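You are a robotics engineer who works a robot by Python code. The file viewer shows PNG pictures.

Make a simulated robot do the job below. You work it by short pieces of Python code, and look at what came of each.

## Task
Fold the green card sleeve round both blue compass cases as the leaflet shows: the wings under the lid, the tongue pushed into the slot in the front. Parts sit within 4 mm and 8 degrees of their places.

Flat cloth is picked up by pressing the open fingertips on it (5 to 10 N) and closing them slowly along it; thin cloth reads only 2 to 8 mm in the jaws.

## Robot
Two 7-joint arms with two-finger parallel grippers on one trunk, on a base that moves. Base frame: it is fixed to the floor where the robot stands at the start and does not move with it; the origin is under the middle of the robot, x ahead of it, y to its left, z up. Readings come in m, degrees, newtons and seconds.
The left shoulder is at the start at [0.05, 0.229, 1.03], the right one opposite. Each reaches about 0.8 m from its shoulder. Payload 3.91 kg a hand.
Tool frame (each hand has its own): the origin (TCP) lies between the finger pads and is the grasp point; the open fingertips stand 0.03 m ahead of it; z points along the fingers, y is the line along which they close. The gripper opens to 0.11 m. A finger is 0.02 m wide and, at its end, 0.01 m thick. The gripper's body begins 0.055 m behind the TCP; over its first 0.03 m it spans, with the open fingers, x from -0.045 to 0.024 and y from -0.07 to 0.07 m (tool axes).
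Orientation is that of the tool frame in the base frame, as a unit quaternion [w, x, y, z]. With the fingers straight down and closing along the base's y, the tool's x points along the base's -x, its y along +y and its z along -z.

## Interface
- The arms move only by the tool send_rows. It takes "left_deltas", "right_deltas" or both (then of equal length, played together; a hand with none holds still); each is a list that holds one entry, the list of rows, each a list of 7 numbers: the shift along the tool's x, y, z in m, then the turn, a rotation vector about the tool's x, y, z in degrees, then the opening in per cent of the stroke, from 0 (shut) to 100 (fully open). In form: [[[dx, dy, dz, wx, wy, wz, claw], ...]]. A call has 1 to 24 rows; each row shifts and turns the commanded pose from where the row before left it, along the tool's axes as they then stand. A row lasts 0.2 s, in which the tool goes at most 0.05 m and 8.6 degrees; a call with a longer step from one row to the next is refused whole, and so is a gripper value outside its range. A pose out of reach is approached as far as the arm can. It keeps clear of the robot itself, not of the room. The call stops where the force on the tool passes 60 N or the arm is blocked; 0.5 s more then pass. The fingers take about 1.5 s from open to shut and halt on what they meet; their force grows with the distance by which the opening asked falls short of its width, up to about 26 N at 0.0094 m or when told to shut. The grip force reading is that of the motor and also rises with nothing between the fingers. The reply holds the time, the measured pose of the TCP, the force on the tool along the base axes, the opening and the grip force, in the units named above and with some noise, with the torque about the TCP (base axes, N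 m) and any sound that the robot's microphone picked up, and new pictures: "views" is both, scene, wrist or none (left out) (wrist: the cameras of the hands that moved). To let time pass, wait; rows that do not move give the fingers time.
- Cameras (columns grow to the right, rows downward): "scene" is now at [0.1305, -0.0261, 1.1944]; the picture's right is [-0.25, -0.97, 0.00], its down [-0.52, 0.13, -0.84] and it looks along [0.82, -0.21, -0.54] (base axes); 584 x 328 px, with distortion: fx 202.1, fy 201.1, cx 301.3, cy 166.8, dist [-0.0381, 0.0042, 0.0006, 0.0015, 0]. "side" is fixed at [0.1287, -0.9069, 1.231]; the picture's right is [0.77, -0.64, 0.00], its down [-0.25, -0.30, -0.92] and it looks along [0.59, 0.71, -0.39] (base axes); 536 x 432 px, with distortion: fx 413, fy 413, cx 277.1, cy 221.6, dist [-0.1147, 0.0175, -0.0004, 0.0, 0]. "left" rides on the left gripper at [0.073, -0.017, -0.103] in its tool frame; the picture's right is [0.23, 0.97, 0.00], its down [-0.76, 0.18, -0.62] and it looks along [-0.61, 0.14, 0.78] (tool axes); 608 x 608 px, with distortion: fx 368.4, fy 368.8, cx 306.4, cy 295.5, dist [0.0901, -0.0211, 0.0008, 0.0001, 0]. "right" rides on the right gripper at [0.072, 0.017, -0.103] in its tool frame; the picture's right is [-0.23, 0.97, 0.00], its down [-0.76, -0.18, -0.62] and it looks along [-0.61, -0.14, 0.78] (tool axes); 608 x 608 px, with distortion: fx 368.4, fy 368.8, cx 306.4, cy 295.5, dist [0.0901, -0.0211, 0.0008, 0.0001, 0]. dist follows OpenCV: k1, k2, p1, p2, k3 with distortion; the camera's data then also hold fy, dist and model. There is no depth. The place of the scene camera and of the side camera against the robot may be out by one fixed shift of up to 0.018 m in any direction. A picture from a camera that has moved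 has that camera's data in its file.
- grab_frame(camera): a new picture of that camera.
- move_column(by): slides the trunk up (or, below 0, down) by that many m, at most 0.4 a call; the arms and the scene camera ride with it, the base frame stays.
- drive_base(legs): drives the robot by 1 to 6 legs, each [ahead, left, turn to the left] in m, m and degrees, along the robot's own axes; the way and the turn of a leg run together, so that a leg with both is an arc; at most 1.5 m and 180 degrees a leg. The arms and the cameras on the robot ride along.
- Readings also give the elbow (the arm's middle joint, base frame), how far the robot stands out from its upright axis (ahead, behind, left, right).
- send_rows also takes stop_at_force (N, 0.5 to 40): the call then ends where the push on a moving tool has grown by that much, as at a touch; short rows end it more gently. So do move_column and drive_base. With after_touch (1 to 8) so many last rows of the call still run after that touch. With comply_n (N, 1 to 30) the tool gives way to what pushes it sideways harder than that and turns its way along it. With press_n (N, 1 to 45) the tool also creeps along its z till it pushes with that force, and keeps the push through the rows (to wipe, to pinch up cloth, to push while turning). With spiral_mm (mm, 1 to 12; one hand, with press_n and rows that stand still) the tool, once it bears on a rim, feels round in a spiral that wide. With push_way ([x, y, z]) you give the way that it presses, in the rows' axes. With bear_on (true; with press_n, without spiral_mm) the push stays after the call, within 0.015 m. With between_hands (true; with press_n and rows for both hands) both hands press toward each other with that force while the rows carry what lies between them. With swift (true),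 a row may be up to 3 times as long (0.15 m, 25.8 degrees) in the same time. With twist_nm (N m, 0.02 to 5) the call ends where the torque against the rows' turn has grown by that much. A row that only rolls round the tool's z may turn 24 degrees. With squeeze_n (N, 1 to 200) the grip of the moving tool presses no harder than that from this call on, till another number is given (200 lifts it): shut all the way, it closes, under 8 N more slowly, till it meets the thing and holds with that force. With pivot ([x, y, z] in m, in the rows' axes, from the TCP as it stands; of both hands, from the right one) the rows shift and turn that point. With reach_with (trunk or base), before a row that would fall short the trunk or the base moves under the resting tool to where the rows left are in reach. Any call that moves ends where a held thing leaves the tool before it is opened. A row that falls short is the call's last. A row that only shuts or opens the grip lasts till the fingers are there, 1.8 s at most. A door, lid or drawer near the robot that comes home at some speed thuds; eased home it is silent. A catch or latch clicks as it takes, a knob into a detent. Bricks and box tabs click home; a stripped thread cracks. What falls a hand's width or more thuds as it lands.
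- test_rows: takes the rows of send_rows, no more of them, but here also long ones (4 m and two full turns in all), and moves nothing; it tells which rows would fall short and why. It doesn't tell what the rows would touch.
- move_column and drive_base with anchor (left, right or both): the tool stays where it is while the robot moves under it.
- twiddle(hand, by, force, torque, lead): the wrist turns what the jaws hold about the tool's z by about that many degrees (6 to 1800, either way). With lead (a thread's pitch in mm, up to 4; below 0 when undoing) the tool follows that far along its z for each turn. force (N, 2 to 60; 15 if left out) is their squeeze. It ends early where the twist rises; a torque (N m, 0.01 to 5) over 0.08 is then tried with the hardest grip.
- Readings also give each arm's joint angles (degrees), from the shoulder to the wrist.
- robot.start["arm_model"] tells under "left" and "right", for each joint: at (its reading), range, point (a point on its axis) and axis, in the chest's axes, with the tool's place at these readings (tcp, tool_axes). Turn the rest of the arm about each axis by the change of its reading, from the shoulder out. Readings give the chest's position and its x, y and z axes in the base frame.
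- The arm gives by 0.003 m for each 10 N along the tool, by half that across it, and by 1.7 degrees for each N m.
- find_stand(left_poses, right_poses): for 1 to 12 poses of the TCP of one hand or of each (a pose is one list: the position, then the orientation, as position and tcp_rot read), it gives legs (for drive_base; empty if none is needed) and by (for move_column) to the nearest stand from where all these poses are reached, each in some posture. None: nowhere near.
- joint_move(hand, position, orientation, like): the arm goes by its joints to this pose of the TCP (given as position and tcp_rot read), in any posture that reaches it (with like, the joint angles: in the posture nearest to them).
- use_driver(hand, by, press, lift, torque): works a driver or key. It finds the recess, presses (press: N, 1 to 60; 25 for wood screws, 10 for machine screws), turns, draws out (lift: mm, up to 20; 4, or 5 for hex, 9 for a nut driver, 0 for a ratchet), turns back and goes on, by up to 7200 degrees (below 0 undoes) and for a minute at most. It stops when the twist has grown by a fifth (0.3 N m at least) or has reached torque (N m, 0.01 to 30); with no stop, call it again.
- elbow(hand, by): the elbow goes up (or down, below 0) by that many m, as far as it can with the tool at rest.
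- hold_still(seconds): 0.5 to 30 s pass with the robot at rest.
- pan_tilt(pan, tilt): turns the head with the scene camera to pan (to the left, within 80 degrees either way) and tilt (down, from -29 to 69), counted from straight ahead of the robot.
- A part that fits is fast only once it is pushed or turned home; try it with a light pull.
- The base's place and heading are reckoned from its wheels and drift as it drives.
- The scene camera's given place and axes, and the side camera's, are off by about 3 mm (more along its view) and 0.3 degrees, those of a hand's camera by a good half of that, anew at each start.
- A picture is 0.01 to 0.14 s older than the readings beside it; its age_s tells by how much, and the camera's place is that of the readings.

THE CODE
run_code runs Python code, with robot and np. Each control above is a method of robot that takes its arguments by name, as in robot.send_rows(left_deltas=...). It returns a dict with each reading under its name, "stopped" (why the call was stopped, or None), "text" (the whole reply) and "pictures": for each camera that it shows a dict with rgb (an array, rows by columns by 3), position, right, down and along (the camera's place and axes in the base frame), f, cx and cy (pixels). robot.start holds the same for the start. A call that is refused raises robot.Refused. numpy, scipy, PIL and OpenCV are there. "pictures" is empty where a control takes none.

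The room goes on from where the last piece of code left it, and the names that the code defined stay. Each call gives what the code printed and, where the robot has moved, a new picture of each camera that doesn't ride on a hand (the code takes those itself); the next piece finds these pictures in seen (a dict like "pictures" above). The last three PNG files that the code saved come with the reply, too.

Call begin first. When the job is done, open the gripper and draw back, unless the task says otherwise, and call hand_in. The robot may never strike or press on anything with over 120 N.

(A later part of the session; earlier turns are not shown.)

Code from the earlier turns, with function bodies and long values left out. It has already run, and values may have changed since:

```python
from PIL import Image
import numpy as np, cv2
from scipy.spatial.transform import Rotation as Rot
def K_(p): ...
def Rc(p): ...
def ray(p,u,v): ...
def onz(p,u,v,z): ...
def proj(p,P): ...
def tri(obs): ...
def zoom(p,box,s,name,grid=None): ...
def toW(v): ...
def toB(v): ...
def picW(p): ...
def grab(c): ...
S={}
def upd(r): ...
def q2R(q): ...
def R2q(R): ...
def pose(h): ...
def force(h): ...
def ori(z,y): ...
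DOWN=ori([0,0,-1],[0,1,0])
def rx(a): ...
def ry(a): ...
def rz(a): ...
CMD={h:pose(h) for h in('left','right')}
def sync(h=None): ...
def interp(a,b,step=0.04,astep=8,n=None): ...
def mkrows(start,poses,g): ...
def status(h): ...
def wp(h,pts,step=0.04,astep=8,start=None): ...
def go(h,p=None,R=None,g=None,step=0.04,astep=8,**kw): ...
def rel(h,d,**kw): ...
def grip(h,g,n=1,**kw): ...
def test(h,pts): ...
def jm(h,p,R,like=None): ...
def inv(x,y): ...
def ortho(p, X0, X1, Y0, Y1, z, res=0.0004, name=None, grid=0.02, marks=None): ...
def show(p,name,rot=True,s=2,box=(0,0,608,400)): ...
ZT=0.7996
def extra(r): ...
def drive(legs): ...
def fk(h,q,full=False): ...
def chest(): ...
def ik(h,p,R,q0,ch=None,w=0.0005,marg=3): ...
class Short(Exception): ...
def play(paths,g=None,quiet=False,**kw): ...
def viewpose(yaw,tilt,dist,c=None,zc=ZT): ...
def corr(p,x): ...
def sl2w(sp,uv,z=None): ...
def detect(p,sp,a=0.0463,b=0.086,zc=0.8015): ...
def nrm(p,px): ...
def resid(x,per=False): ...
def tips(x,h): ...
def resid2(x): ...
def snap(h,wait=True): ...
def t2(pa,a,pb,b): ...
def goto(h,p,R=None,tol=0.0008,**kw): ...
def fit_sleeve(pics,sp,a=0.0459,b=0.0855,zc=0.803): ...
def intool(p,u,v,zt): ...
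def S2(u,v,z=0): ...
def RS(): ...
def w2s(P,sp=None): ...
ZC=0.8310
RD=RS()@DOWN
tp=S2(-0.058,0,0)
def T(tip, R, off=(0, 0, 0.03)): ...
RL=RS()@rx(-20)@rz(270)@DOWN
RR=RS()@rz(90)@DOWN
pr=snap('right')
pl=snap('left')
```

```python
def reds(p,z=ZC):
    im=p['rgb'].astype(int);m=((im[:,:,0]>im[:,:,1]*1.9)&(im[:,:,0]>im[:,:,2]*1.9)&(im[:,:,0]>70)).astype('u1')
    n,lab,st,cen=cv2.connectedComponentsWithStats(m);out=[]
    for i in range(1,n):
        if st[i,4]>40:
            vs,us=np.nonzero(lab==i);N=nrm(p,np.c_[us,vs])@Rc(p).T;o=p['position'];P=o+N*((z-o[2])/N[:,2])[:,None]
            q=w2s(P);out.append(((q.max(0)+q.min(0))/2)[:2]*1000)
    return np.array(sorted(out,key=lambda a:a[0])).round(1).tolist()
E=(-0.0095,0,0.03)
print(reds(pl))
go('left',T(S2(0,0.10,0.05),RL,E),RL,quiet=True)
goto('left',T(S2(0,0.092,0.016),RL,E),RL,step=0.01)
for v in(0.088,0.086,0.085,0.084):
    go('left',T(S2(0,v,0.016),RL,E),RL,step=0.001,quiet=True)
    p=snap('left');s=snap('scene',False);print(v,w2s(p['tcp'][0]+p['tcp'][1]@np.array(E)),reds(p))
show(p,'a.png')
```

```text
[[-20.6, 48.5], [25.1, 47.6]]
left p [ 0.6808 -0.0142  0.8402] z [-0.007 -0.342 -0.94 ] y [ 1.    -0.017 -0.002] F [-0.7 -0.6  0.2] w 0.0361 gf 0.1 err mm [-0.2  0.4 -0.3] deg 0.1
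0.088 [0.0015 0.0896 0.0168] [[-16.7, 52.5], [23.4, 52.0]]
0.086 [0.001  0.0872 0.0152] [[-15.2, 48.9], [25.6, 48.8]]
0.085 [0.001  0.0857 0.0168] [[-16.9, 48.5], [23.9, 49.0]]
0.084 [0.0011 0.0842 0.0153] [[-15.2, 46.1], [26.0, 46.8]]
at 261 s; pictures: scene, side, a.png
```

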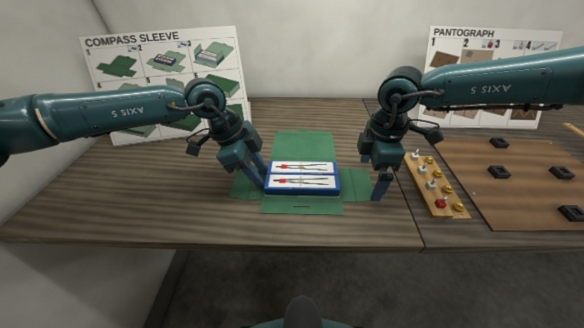

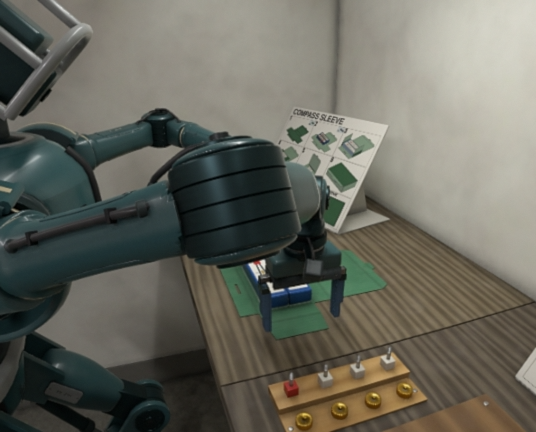

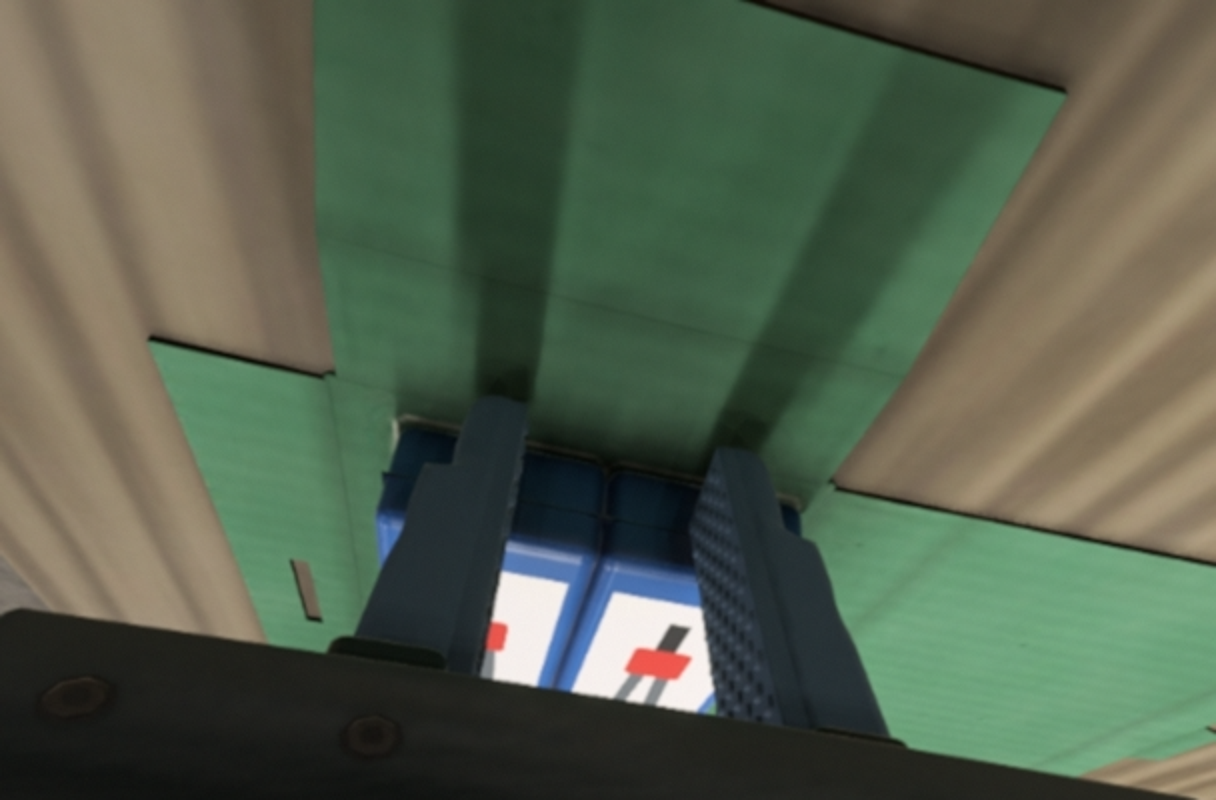

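```python
E2=(0.0095,0,0.03)
go('left',T(S2(0,0.092,0.016),RL,E),RL,quiet=True)
go('left',T(S2(0,0.092,0.05),RL,E),RL,quiet=True)
goto('left',T(S2(0,0.055,0.04),RL,E2),RL)
rel('left',[0,0,-0.015],step=0.001,stop_at_force=3)
rel('left',[0,0,-0.003],step=0.001)
upd(robot.hold_still(seconds=0.5));status('left')
goto('right',T([0.6715,-0.287,ZT+0.008],RR),RR,step=0.01)
rel('right',[0,0,-0.012],step=0.001,stop_at_force=3)
pr=snap('right');show(pr,'a.png');status('right');print(S['right_torque'])
```

```text
left p [ 0.6802 -0.0696  0.872 ] z [-0.008 -0.342 -0.94 ] y [ 1.    -0.018 -0.002] F [-0.6 -0.  -0.8] w 0.0361 gf 0.0 err mm [ 0.3 -0.1  1. ] deg 0.1
   >> stopped in row 15 (left hand): the force on the tool changed by as much as was asked; the commanded pose now lies on the row's line, as far along as the tool got
left p [ 0.6794 -0.0701  0.86  ] z [-0.008 -0.342 -0.94 ] y [ 1.    -0.018 -0.002] F [0.5 0.2 0. ] w 0.0361 gf 0.0 err mm [-0.6 -0.6  0. ] deg 0.1
left p [ 0.6794 -0.0701  0.8599] z [-0.005 -0.342 -0.94 ] y [ 1.    -0.018  0.001] F [-1.2  0.5  6.8] w 0.0361 gf 0.0 err mm [-0.6 -0.6  2.9] deg 0.1
left p [ 0.6794 -0.0701  0.8598] z [-0.007 -0.34  -0.94 ] y [ 1.    -0.018 -0.001] F [-0.4  0.4  5.7] w 0.0361 gf 0.0 err mm [-0.6 -0.6  2.8] deg 0.1
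right p [ 0.672  -0.2873  0.8378] z [ 0.005 -0.003 -1.   ] y [-1.     0.019 -0.005] F [-0.4 -0.5 -0.1] w 0.1101 gf 0.0 err mm [ 0.5 -0.3  0.2] deg 0.4
   >> stopped in row 10 (right hand): the force on the tool changed by as much as was asked; the commanded pose now lies on the row's line, as far along as the tool got
right p [ 0.6716 -0.2888  0.8303] z [ 0.003 -0.002 -1.   ] y [-1.     0.019 -0.003] F [-0.8  0.  -0.3] w 0.1101 gf 0.0 err mm [ 0.1 -1.8  0. ] deg 0.3
right p [ 0.6716 -0.2888  0.8305] z [ 0.004 -0.001 -1.   ] y [-1.     0.019 -0.004] F [-0.  -0.4  0.2] w 0.1101 gf 0.1 err mm [ 0.1 -1.8  0.2] deg 0.3
[-0.03, 0.03, -0.01]
at 273 s; pictures: scene, side, a.png
```

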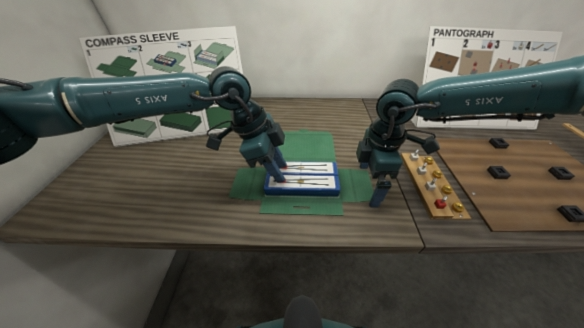

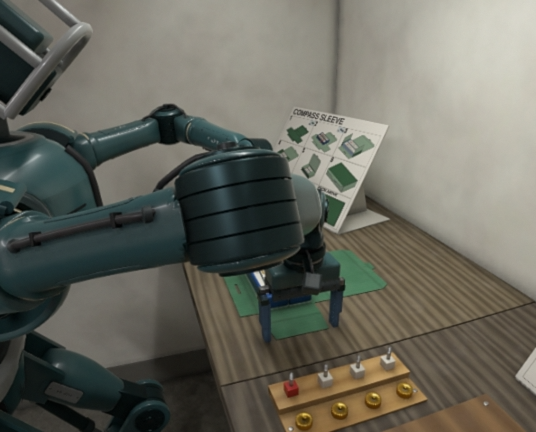

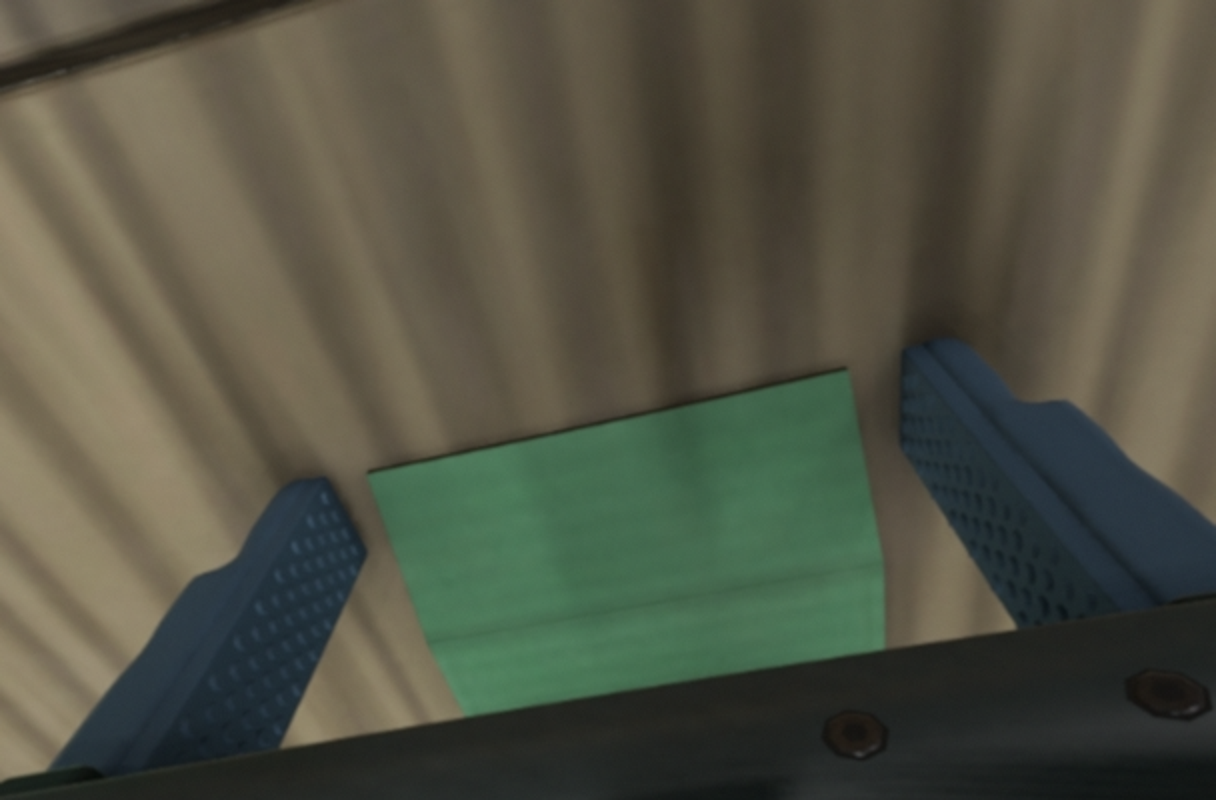

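```python
rel('left',[0,0,-0.003],step=0.001)
rel('right',[0,0,-0.0015],step=0.001)
grip('right',80,3,squeeze_n=8)
pr=snap('right');show(pr,'a.png');status('right')
```

```text
left p [ 0.6794 -0.0701  0.8599] z [-0.007 -0.34  -0.94 ] y [ 1.    -0.018 -0.001] F [-0.8  0.8  5.3] w 0.0361 gf 0.0 err mm [-0.6 -0.6  5.9] deg 0.1
right p [ 0.6717 -0.2889  0.8302] z [ 0.003  0.    -1.   ] y [-1.     0.019 -0.003] F [-0.4 -0.6  5. ] w 0.11 gf 0.1 err mm [ 0.2 -1.9  1.4] deg 0.2
right p [ 0.6716 -0.2886  0.83  ] z [-0.001 -0.002 -1.   ] y [-1.     0.019  0.001] F [-0.3 -0.1  3.9] w 0.098 gf 5.9 err mm [ 0.1 -1.6  1.2] deg 0.2
right p [ 0.6716 -0.2886  0.83  ] z [-0.001 -0.002 -1.   ] y [-1.     0.019  0.001] F [ 0.8 -1.4  3.9] w 0.098 gf 6.2 err mm [ 0.1 -1.6  1.2] deg 0.2
at 277 s; pictures: scene, side, a.png
```

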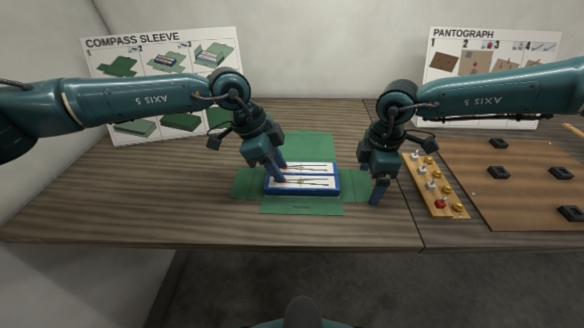

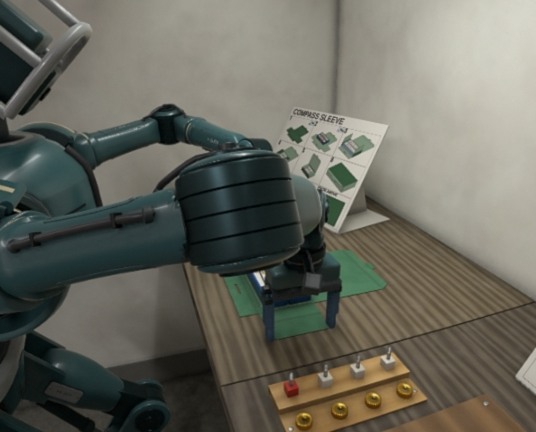

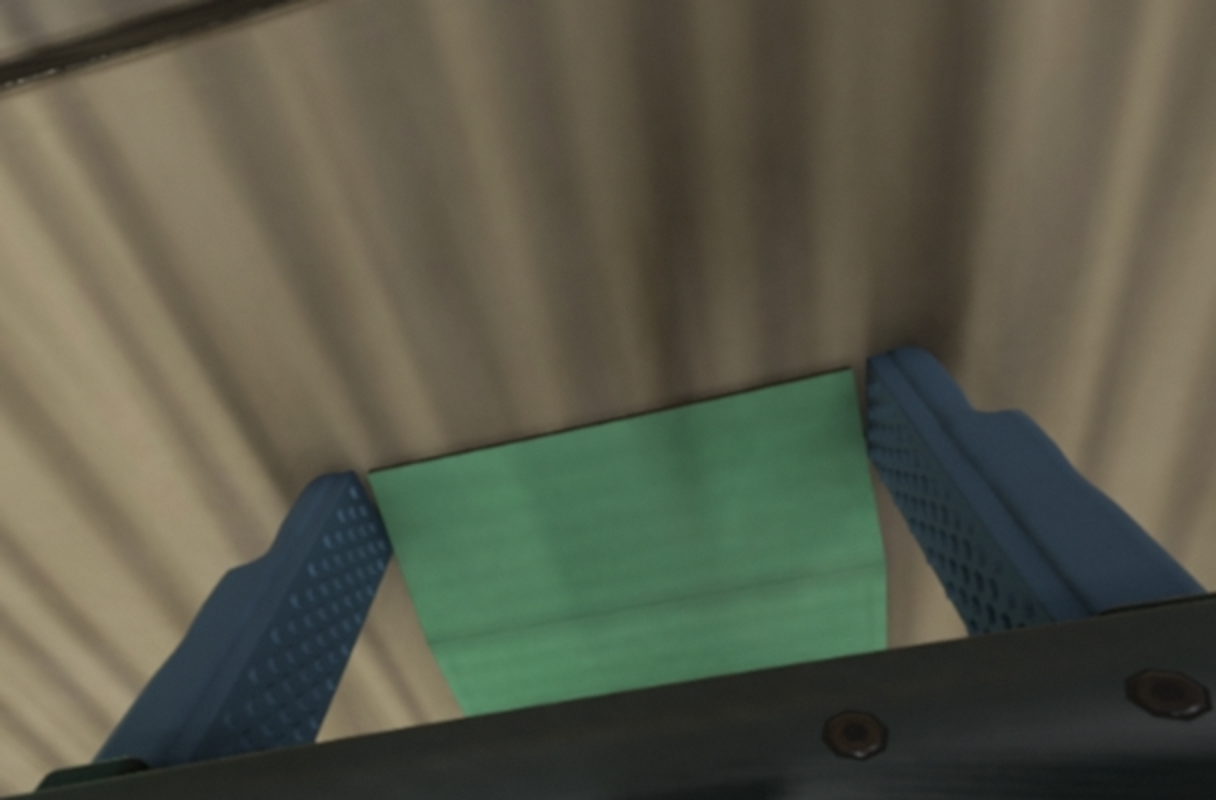

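```python
sync('left')
def bear(h,N,way=(0,0,-1),n=5):
    R=CMD[h][1];r=play({h:[CMD[h]]*n},press_n=N,bear_on=True,push_way=[float(x) for x in R.T@np.array(way,float)]);sync(h);return r
bear('left',12)
def arc(start,piv,axis,a,n,rot=1.0):
    p,R=start;axis=np.array(axis,float)/np.linalg.norm(axis);out=[]
    for i in range(1,n+1):
        Q=Rot.from_rotvec(axis*np.radians(a*i/n)).as_matrix();out.append((piv+Q@(p-piv),Q@R))
    return out
def U(): return RS()@np.array([1.,0,0])
def V(): return RS()@np.array([0,1.,0])
sync('right')
play({'right':arc(CMD['right'],S2(0,-0.0915,0.0015),U(),-20,10)})
pr=snap('right');show(pr,'a.png');status('right');status('left')
pl=snap('left');show(pl,'b.png')
```

```text
left p [ 0.6793 -0.0701  0.8597] z [-0.003 -0.345 -0.939] y [ 1.    -0.017  0.003] F [-0.3  1.1 10.8] w 0.0361 gf 0.0 err mm [-0.   0.1 -0.1] deg 0.2
   >> stopped in row 10 (right hand): the held thing left the tool; the commanded pose is now the measured one
right p [ 0.6717 -0.2753  0.849 ] z [ 0.002 -0.282 -0.959] y [-1.     0.016 -0.007] F [-0.7  0.4  0.5] w 0.0896 gf 0.1 err mm [0. 0. 0.] deg 0.0
Traceback (most recent call last):
  File "code46", line 14, in <module>
    play({'right':arc(CMD['right'],S2(0,-0.0915,0.0015),U(),-20,10)})
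    ~~~~^^^^^^^^^^^^^^^^^^^^^^^^^^^^^^^^^^^^^^^^^^^^^^^^^^^^^^^^^^^^^
  File "code18", line 20, in play
    raise Short(r['stopped'] or 'short')
Short: stopped in row 10 (right hand): the held thing left the tool; the commanded pose is now the measured one
at 280 s; pictures: scene, side
```

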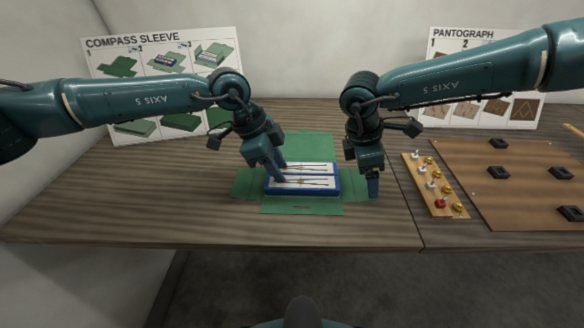

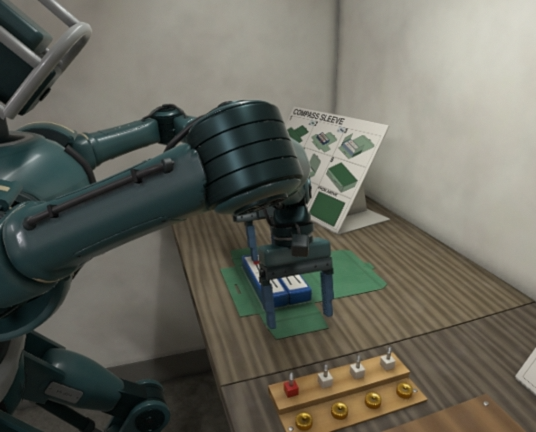

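```python
pr=snap('right');show(pr,'a.png');status('right');status('left')
pl=snap('left');show(pl,'b.png')
sd=snap('side',False);zoom(sd,(220,250,360,350),8,'c.png')
```

```text
right p [ 0.6714 -0.2752  0.8495] z [ 0.003 -0.281 -0.96 ] y [-1.     0.017 -0.008] F [-1.   0.6  0.4] w 0.0929 gf 0.0 err mm [-0.4  0.1  0.5] deg 0.1
left p [ 0.6794 -0.0701  0.8597] z [-0.003 -0.345 -0.939] y [ 1.    -0.017  0.003] F [-1.3  1.1 11.5] w 0.0361 gf 0.0 err mm [ 0.1 -0.1  0. ] deg 0.0
at 281 s; pictures: scene, side, a.png, b.png, c.png
```

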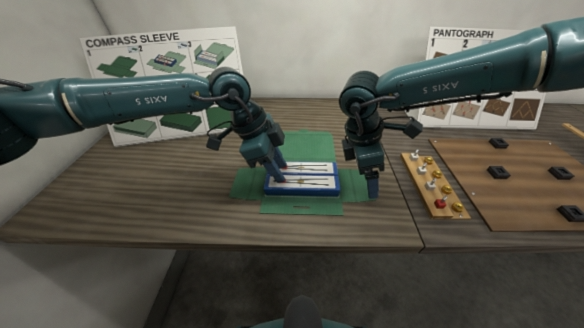

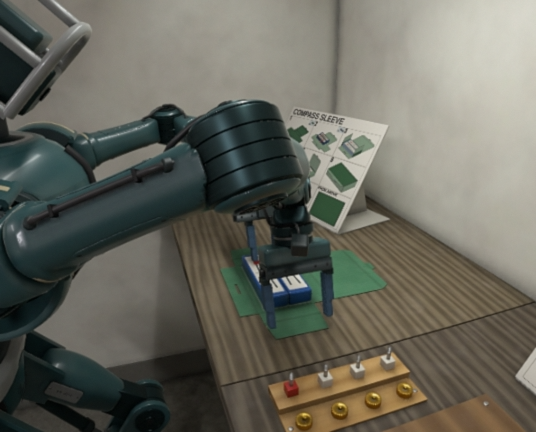

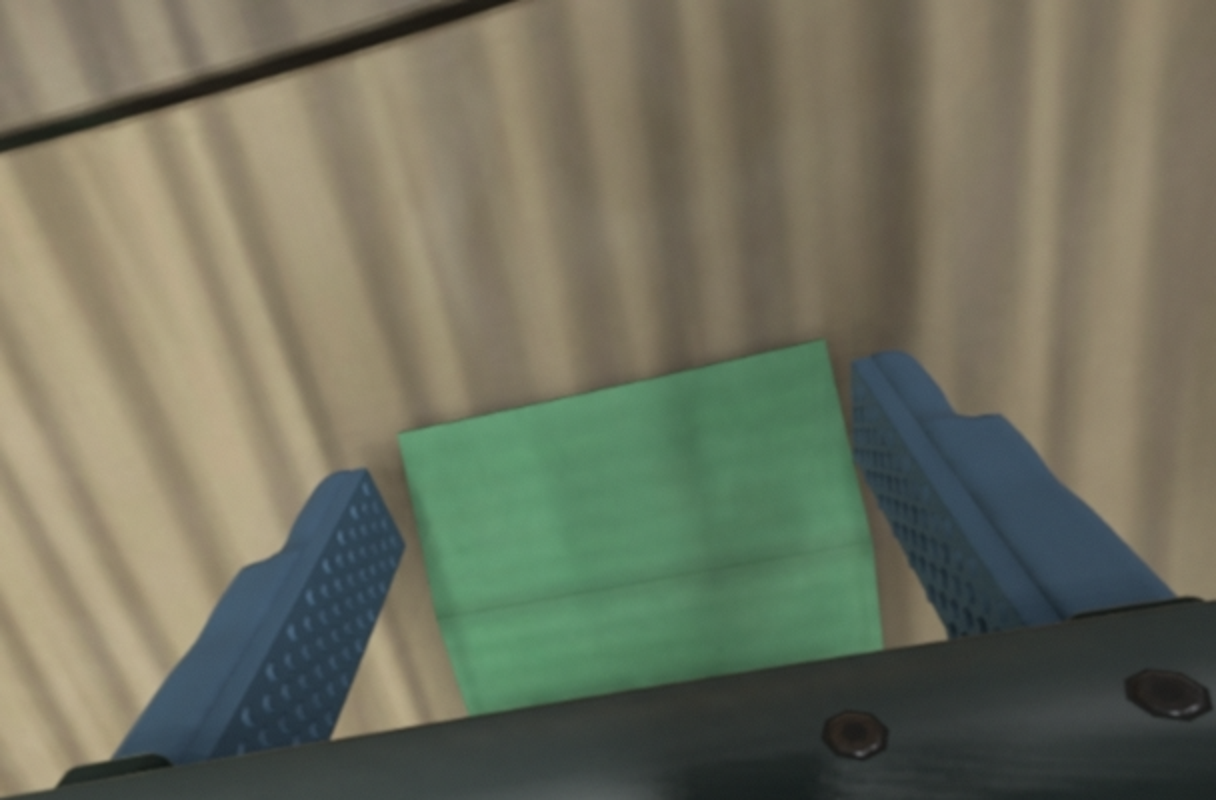

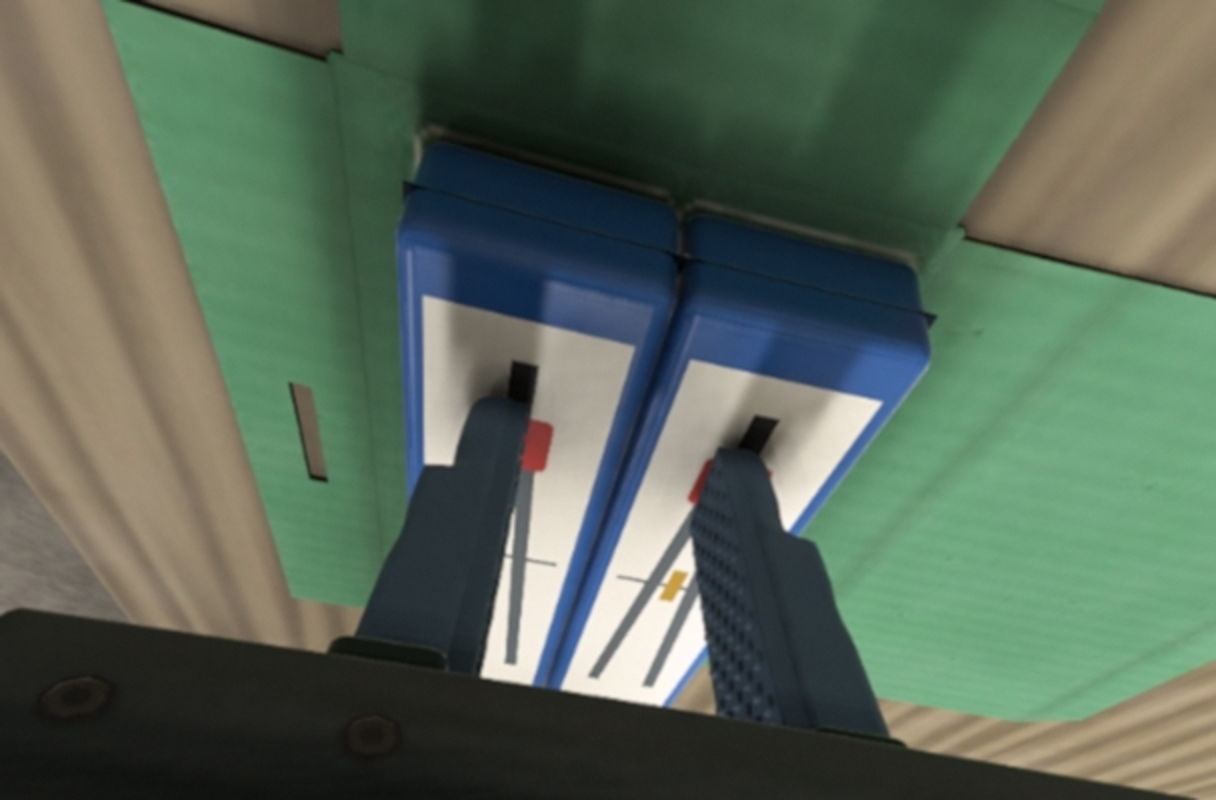

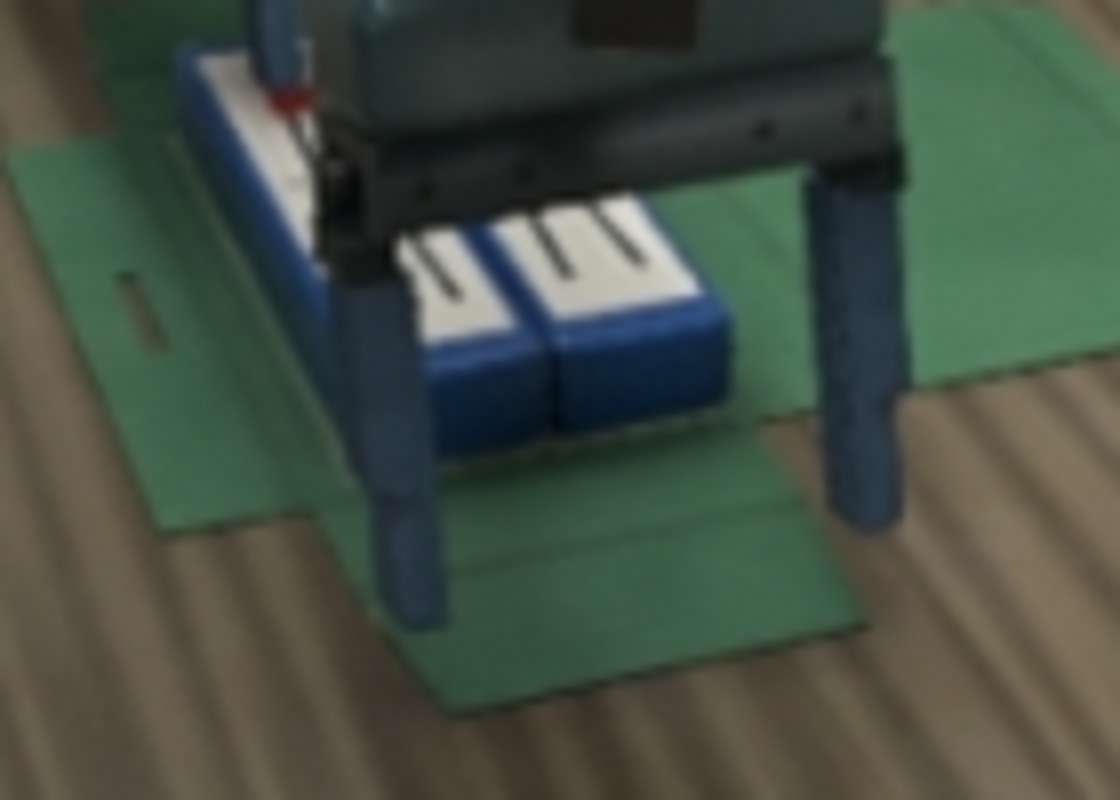

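```python
def strip(pics,name,box=(100,100,508,380),s=1.25,cols=3):
    ims=[cv2.resize(p['rgb'][box[1]:box[3],box[0]:box[2]],None,fx=s,fy=s,interpolation=cv2.INTER_CUBIC) for p in pics]
    while len(ims)%cols: ims.append(ims[0]*0)
    Image.fromarray(np.vstack([np.hstack(ims[i:i+cols]) for i in range(0,len(ims),cols)])).save(name)
sync('right')
grip('right',100,2)
goto('right',T([0.6715,-0.287,ZT+0.008],RR),RR,step=0.01)
rel('right',[0,0,-0.012],step=0.001,stop_at_force=3)
rel('right',[0,0,-0.0015],step=0.001)
grip('right',80,3,squeeze_n=16)
pics=[snap('right')];status('right')
sync('right')
try:
    for a in(3,3,4,5,5):
        play({'right':arc(CMD['right'],S2(0,-0.0915,0.0015),U(),-a,3)});pics.append(snap('right',False))
except Short: pics.append(snap('right',False))
strip(pics,'a.png');status('left')
```

```text
right p [ 0.6715 -0.2753  0.8494] z [ 0.006 -0.28  -0.96 ] y [-1.     0.016 -0.01 ] F [ 0.5 -0.6 -0.1] w 0.1097 gf 0.0 err mm [-0.4  0.   0.4] deg 0.0
right p [ 0.6703 -0.2855  0.8383] z [-0.002 -0.006 -1.   ] y [-1.     0.019  0.002] F [-0.4  0.2 -0.6] w 0.1097 gf 0.0 err mm [-1.2  1.5  0.7] deg 0.4
   >> stopped in row 11 (right hand): the force on the tool changed by as much as was asked; the commanded pose now lies on the row's line, as far along as the tool got
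right p [ 0.6704 -0.2858  0.83  ] z [-0.001 -0.004 -1.   ] y [-1.     0.019  0.001] F [-1.7 -0.1  2.6] w 0.1094 gf 0.1 err mm [-1.1  1.2  0. ] deg 0.3
right p [ 0.6702 -0.2859  0.8299] z [-0.001 -0.004 -1.   ] y [-1.     0.019  0.001] F [-1.8  0.4  4.2] w 0.1095 gf 0.0 err mm [-1.3  1.1  1.4] deg 0.3
right p [ 0.6701 -0.2861  0.8299] z [ 0.001  0.002 -1.   ] y [-1.     0.022 -0.001] F [1.5 0.2 3.6] w 0.098 gf 15.0 err mm [-1.4  0.9  1.4] deg 0.3
right p [ 0.6701 -0.2862  0.8299] z [ 0.001  0.002 -1.   ] y [-1.     0.022 -0.001] F [ 0.8 -0.4  3.1] w 0.098 gf 15.1 err mm [-1.4  0.8  1.4] deg 0.3
right p [ 0.6716 -0.2844  0.8309] z [-0.001 -0.05  -0.999] y [-1.     0.019  0.   ] F [-0.2  0.3 -0.1] w 0.098 gf 14.4 err mm [ 1.6  0.2 -2.6] deg 0.2
right p [ 0.6692 -0.2816  0.8344] z [ 0.    -0.1   -0.995] y [-1.     0.018 -0.002] F [ 2.5  0.3 -1.1] w 0.098 gf 14.6 err mm [-0.9  1.2 -2.6] deg 0.3
right p [ 0.6707 -0.2806  0.84  ] z [-0.004 -0.178 -0.984] y [-1.     0.018  0.001] F [ 1.7 -0.9 -0.1] w 0.098 gf 14.2 err mm [ 0.6 -0.5 -1.4] deg 0.4
right p [ 0.6714 -0.2766  0.8444] z [-0.005 -0.258 -0.966] y [-1.     0.018  0.001] F [ 2.3 -2.7 -1.1] w 0.098 gf 14.9 err mm [ 1.2 -0.2 -2.4] deg 0.3
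right p [ 0.6709 -0.2721  0.8507] z [-0.009 -0.346 -0.938] y [-1.     0.02   0.002] F [-1.1 -1.1  0.5] w 0.098 gf 14.7 err mm [ 0.6  0.1 -1.1] deg 0.5
left p [ 0.6794 -0.0704  0.8597] z [-0.005 -0.344 -0.939] y [ 1.    -0.018  0.002] F [-2.6  1.3 11.1] w 0.0361 gf 0.0 err mm [ 0.1 -0.4  0. ] deg 0.1
at 294 s; pictures: scene, side, a.png
```

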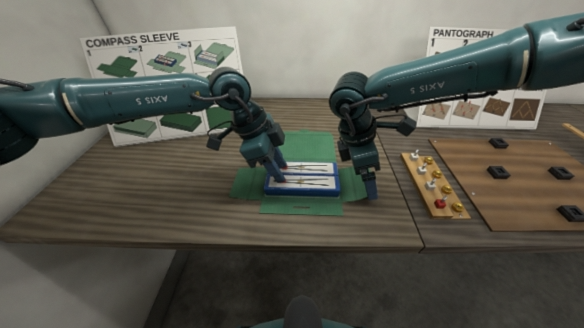

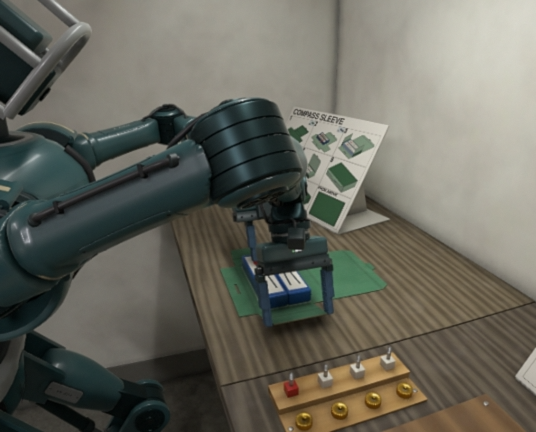

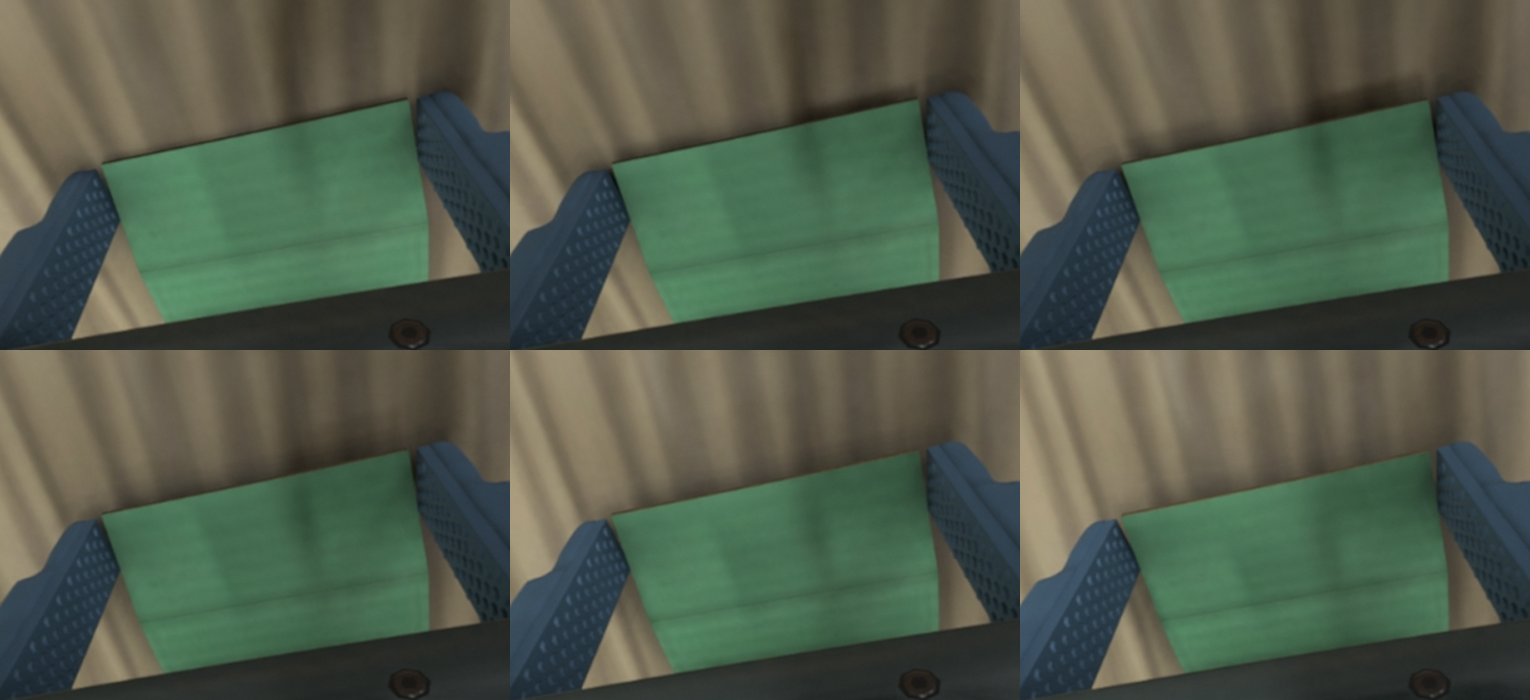

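```python
HZ=0.0012
def chain(sg,al,be,l1=0.0325,l2=0.0268,u=-0.0045):
    a,b=np.radians(al),np.radians(al+be)
    return S2(u,sg*(0.0915+l1*np.cos(a)+l2*np.cos(b)),HZ+l1*np.sin(a)+l2*np.sin(b))
PC=(-0.0095,0,0.029)
p,R=pose('right');print(w2s(p+R@np.array(PC)),w2s(chain(-1,20,0)))
def Rw(h,tilt):  # tilt>0: body leans inward
    return RS()@(rx(-tilt)@rz(90) if h=='right' else rx(tilt)@rz(270))@DOWN
print(Rw('right',20).round(2))
def lead(h,a,b,n,u=-0.0045):
    sg=-1 if h=='right' else 1;out=[]
    for t in np.linspace(0,1,n+1)[1:]:
        al,be,ti=np.array(a)*(1-t)+np.array(b)*t;R=Rw(h,ti);out.append((T(chain(sg,al,be,u=u),R,PC),R))
    return out
u0=w2s(p+R@np.array(PC))[0]
pics=[];pl_=[]
K=[(20,0,20),(30,18,20),(45,22,20),(60,25,20),(75,25,20),(90,25,20)]
try:
    for a,b in zip(K[:-1],K[1:]):
        play({'right':lead('right',a,b,6,u0)});pics.append(snap('right',False));pl_.append(snap('scene',False))
except Short: pics.append(snap('right',False))
strip(pics,'a.png');strip(pl_,'b.png',box=(290,130,400,215),s=4.5);status('left')
```

```text
[-0.0056 -0.1475  0.0206] [-0.0045 -0.1472  0.0215]
[[-0.02 -1.   -0.01]
 [-0.94  0.02 -0.34]
 [ 0.34 -0.   -0.94]]
right p [ 0.6713 -0.2623  0.8669] z [-0.003 -0.349 -0.937] y [-1.     0.012 -0.002] F [-0.5 -4.3  1.1] w 0.098 gf 14.7 err mm [ 0.3 -0.1 -0.6] deg 0.6
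right p [ 0.6713 -0.2497  0.88  ] z [-0.004 -0.348 -0.937] y [-1.     0.012 -0.   ] F [ 1.2 -3.7  2.4] w 0.0979 gf 14.5 err mm [ 0.1 -0.1  1. ] deg 0.5
right p [ 0.6728 -0.2346  0.8866] z [-0.001 -0.344 -0.939] y [-1.     0.01  -0.003] F [ 1.3 -2.6  3.4] w 0.0978 gf 14.7 err mm [1.3 0.1 0.5] deg 0.5
right p [ 0.6723 -0.2193  0.8897] z [-0.002 -0.343 -0.939] y [-1.     0.01  -0.001] F [ 0.1 -0.7  3.3] w 0.0977 gf 13.8 err mm [0.5 0.7 0.6] deg 0.4
   >> stopped in row 6 (right hand): the held thing left the tool; the commanded pose is now the measured one
right p [ 0.6729 -0.2067  0.8878] z [-0.003 -0.344 -0.939] y [-1.    0.01 -0.  ] F [-0.3 -0.5  0.4] w 0.0953 gf 0.2 err mm [0. 0. 0.] deg 0.0
left p [ 0.6805 -0.0706  0.8599] z [-0.005 -0.344 -0.939] y [ 1.    -0.018  0.002] F [-2.2  1.1 11.5] w 0.037 gf 0.4 err mm [ 1.3 -0.5  0.2] deg 0.1
at 302 s; pictures: scene, side, a.png, b.png
```

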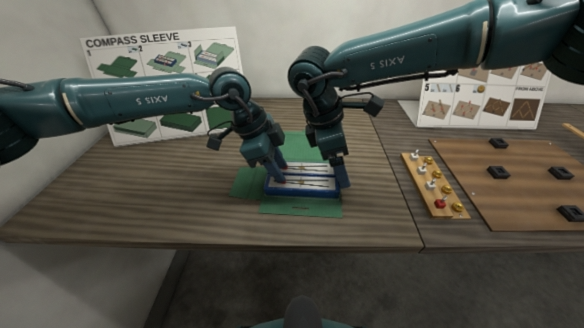

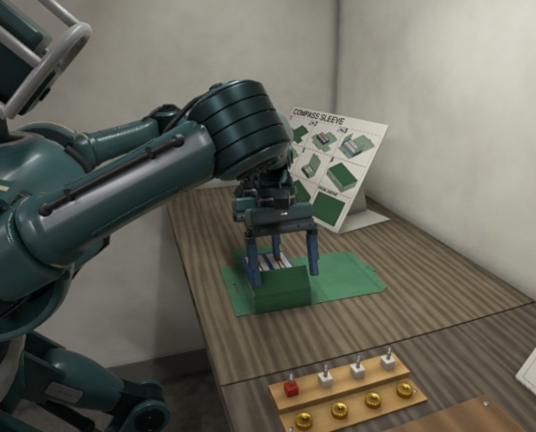

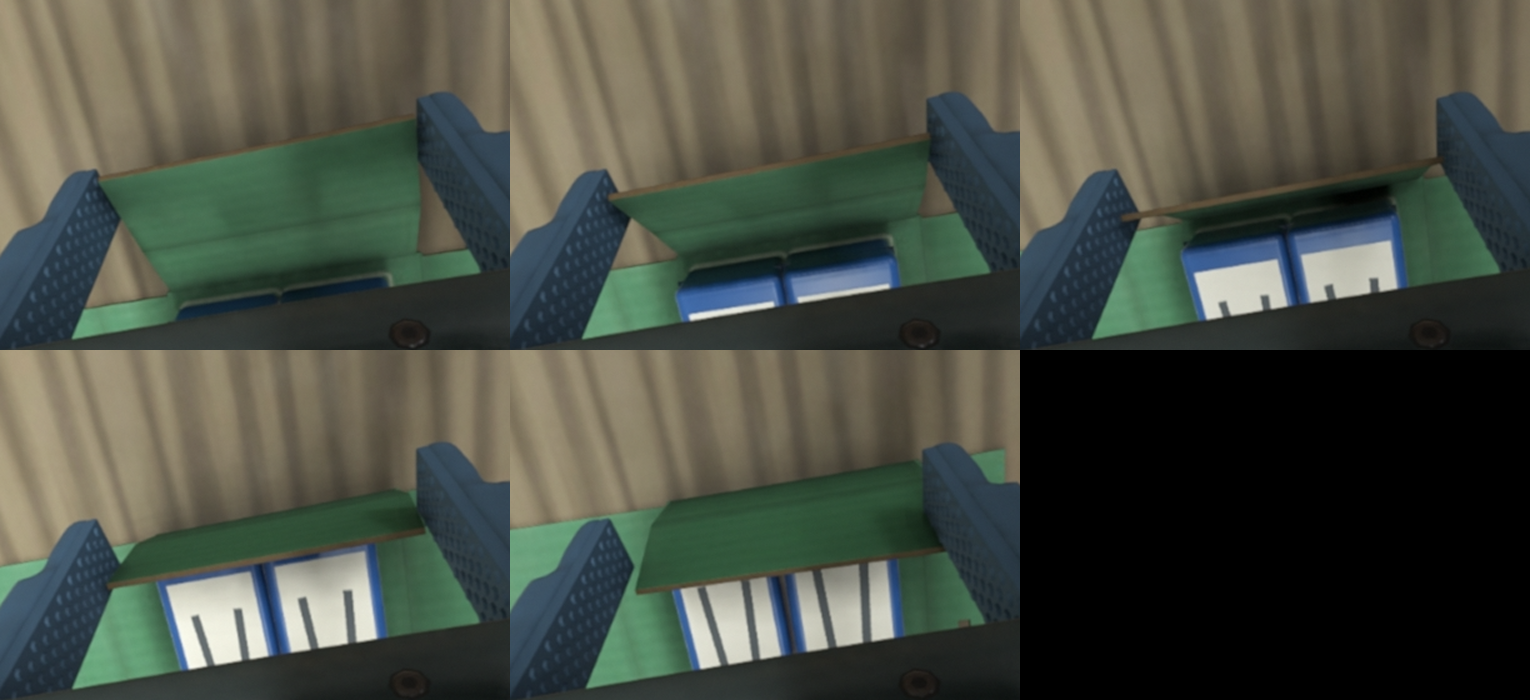

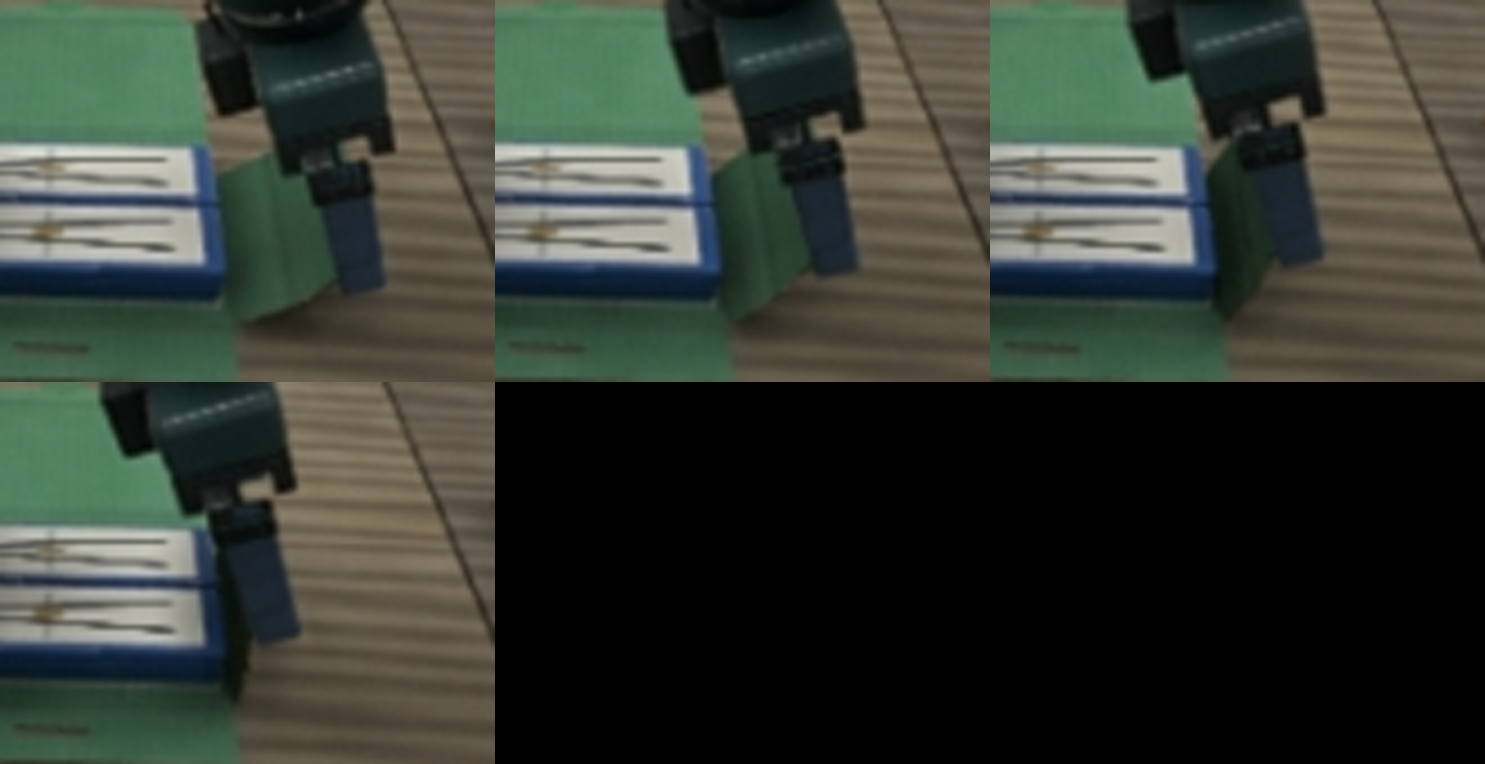

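```python
sync('right')
pa=snap('right');
grip('right',100,2)
go('right',T(S2(-0.0045,-0.16,0.075),Rw('right',0)),Rw('right',0),step=0.01)
pr=snap('right');show(pr,'a.png')
sc=snap('scene',False);zoom(sc,(220,130,400,225),7,'b.png')
sd=snap('side',False);zoom(sd,(220,250,360,350),8,'c.png')
```

```text
right p [ 0.673  -0.2069  0.8877] z [-0.001 -0.344 -0.939] y [-1.     0.01  -0.003] F [-0.5 -0.3 -0.4] w 0.1101 gf 0.0 err mm [ 0.1 -0.2 -0.1] deg 0.2
right p [ 0.6717 -0.284   0.9036] z [ 0.001  0.002 -1.   ] y [-1.     0.019 -0.001] F [-0.3 -0.  -0.7] w 0.1101 gf 0.2 err mm [-0.   1.7 -1. ] deg 0.2
at 306 s; pictures: scene, side, a.png, b.png, c.png
```

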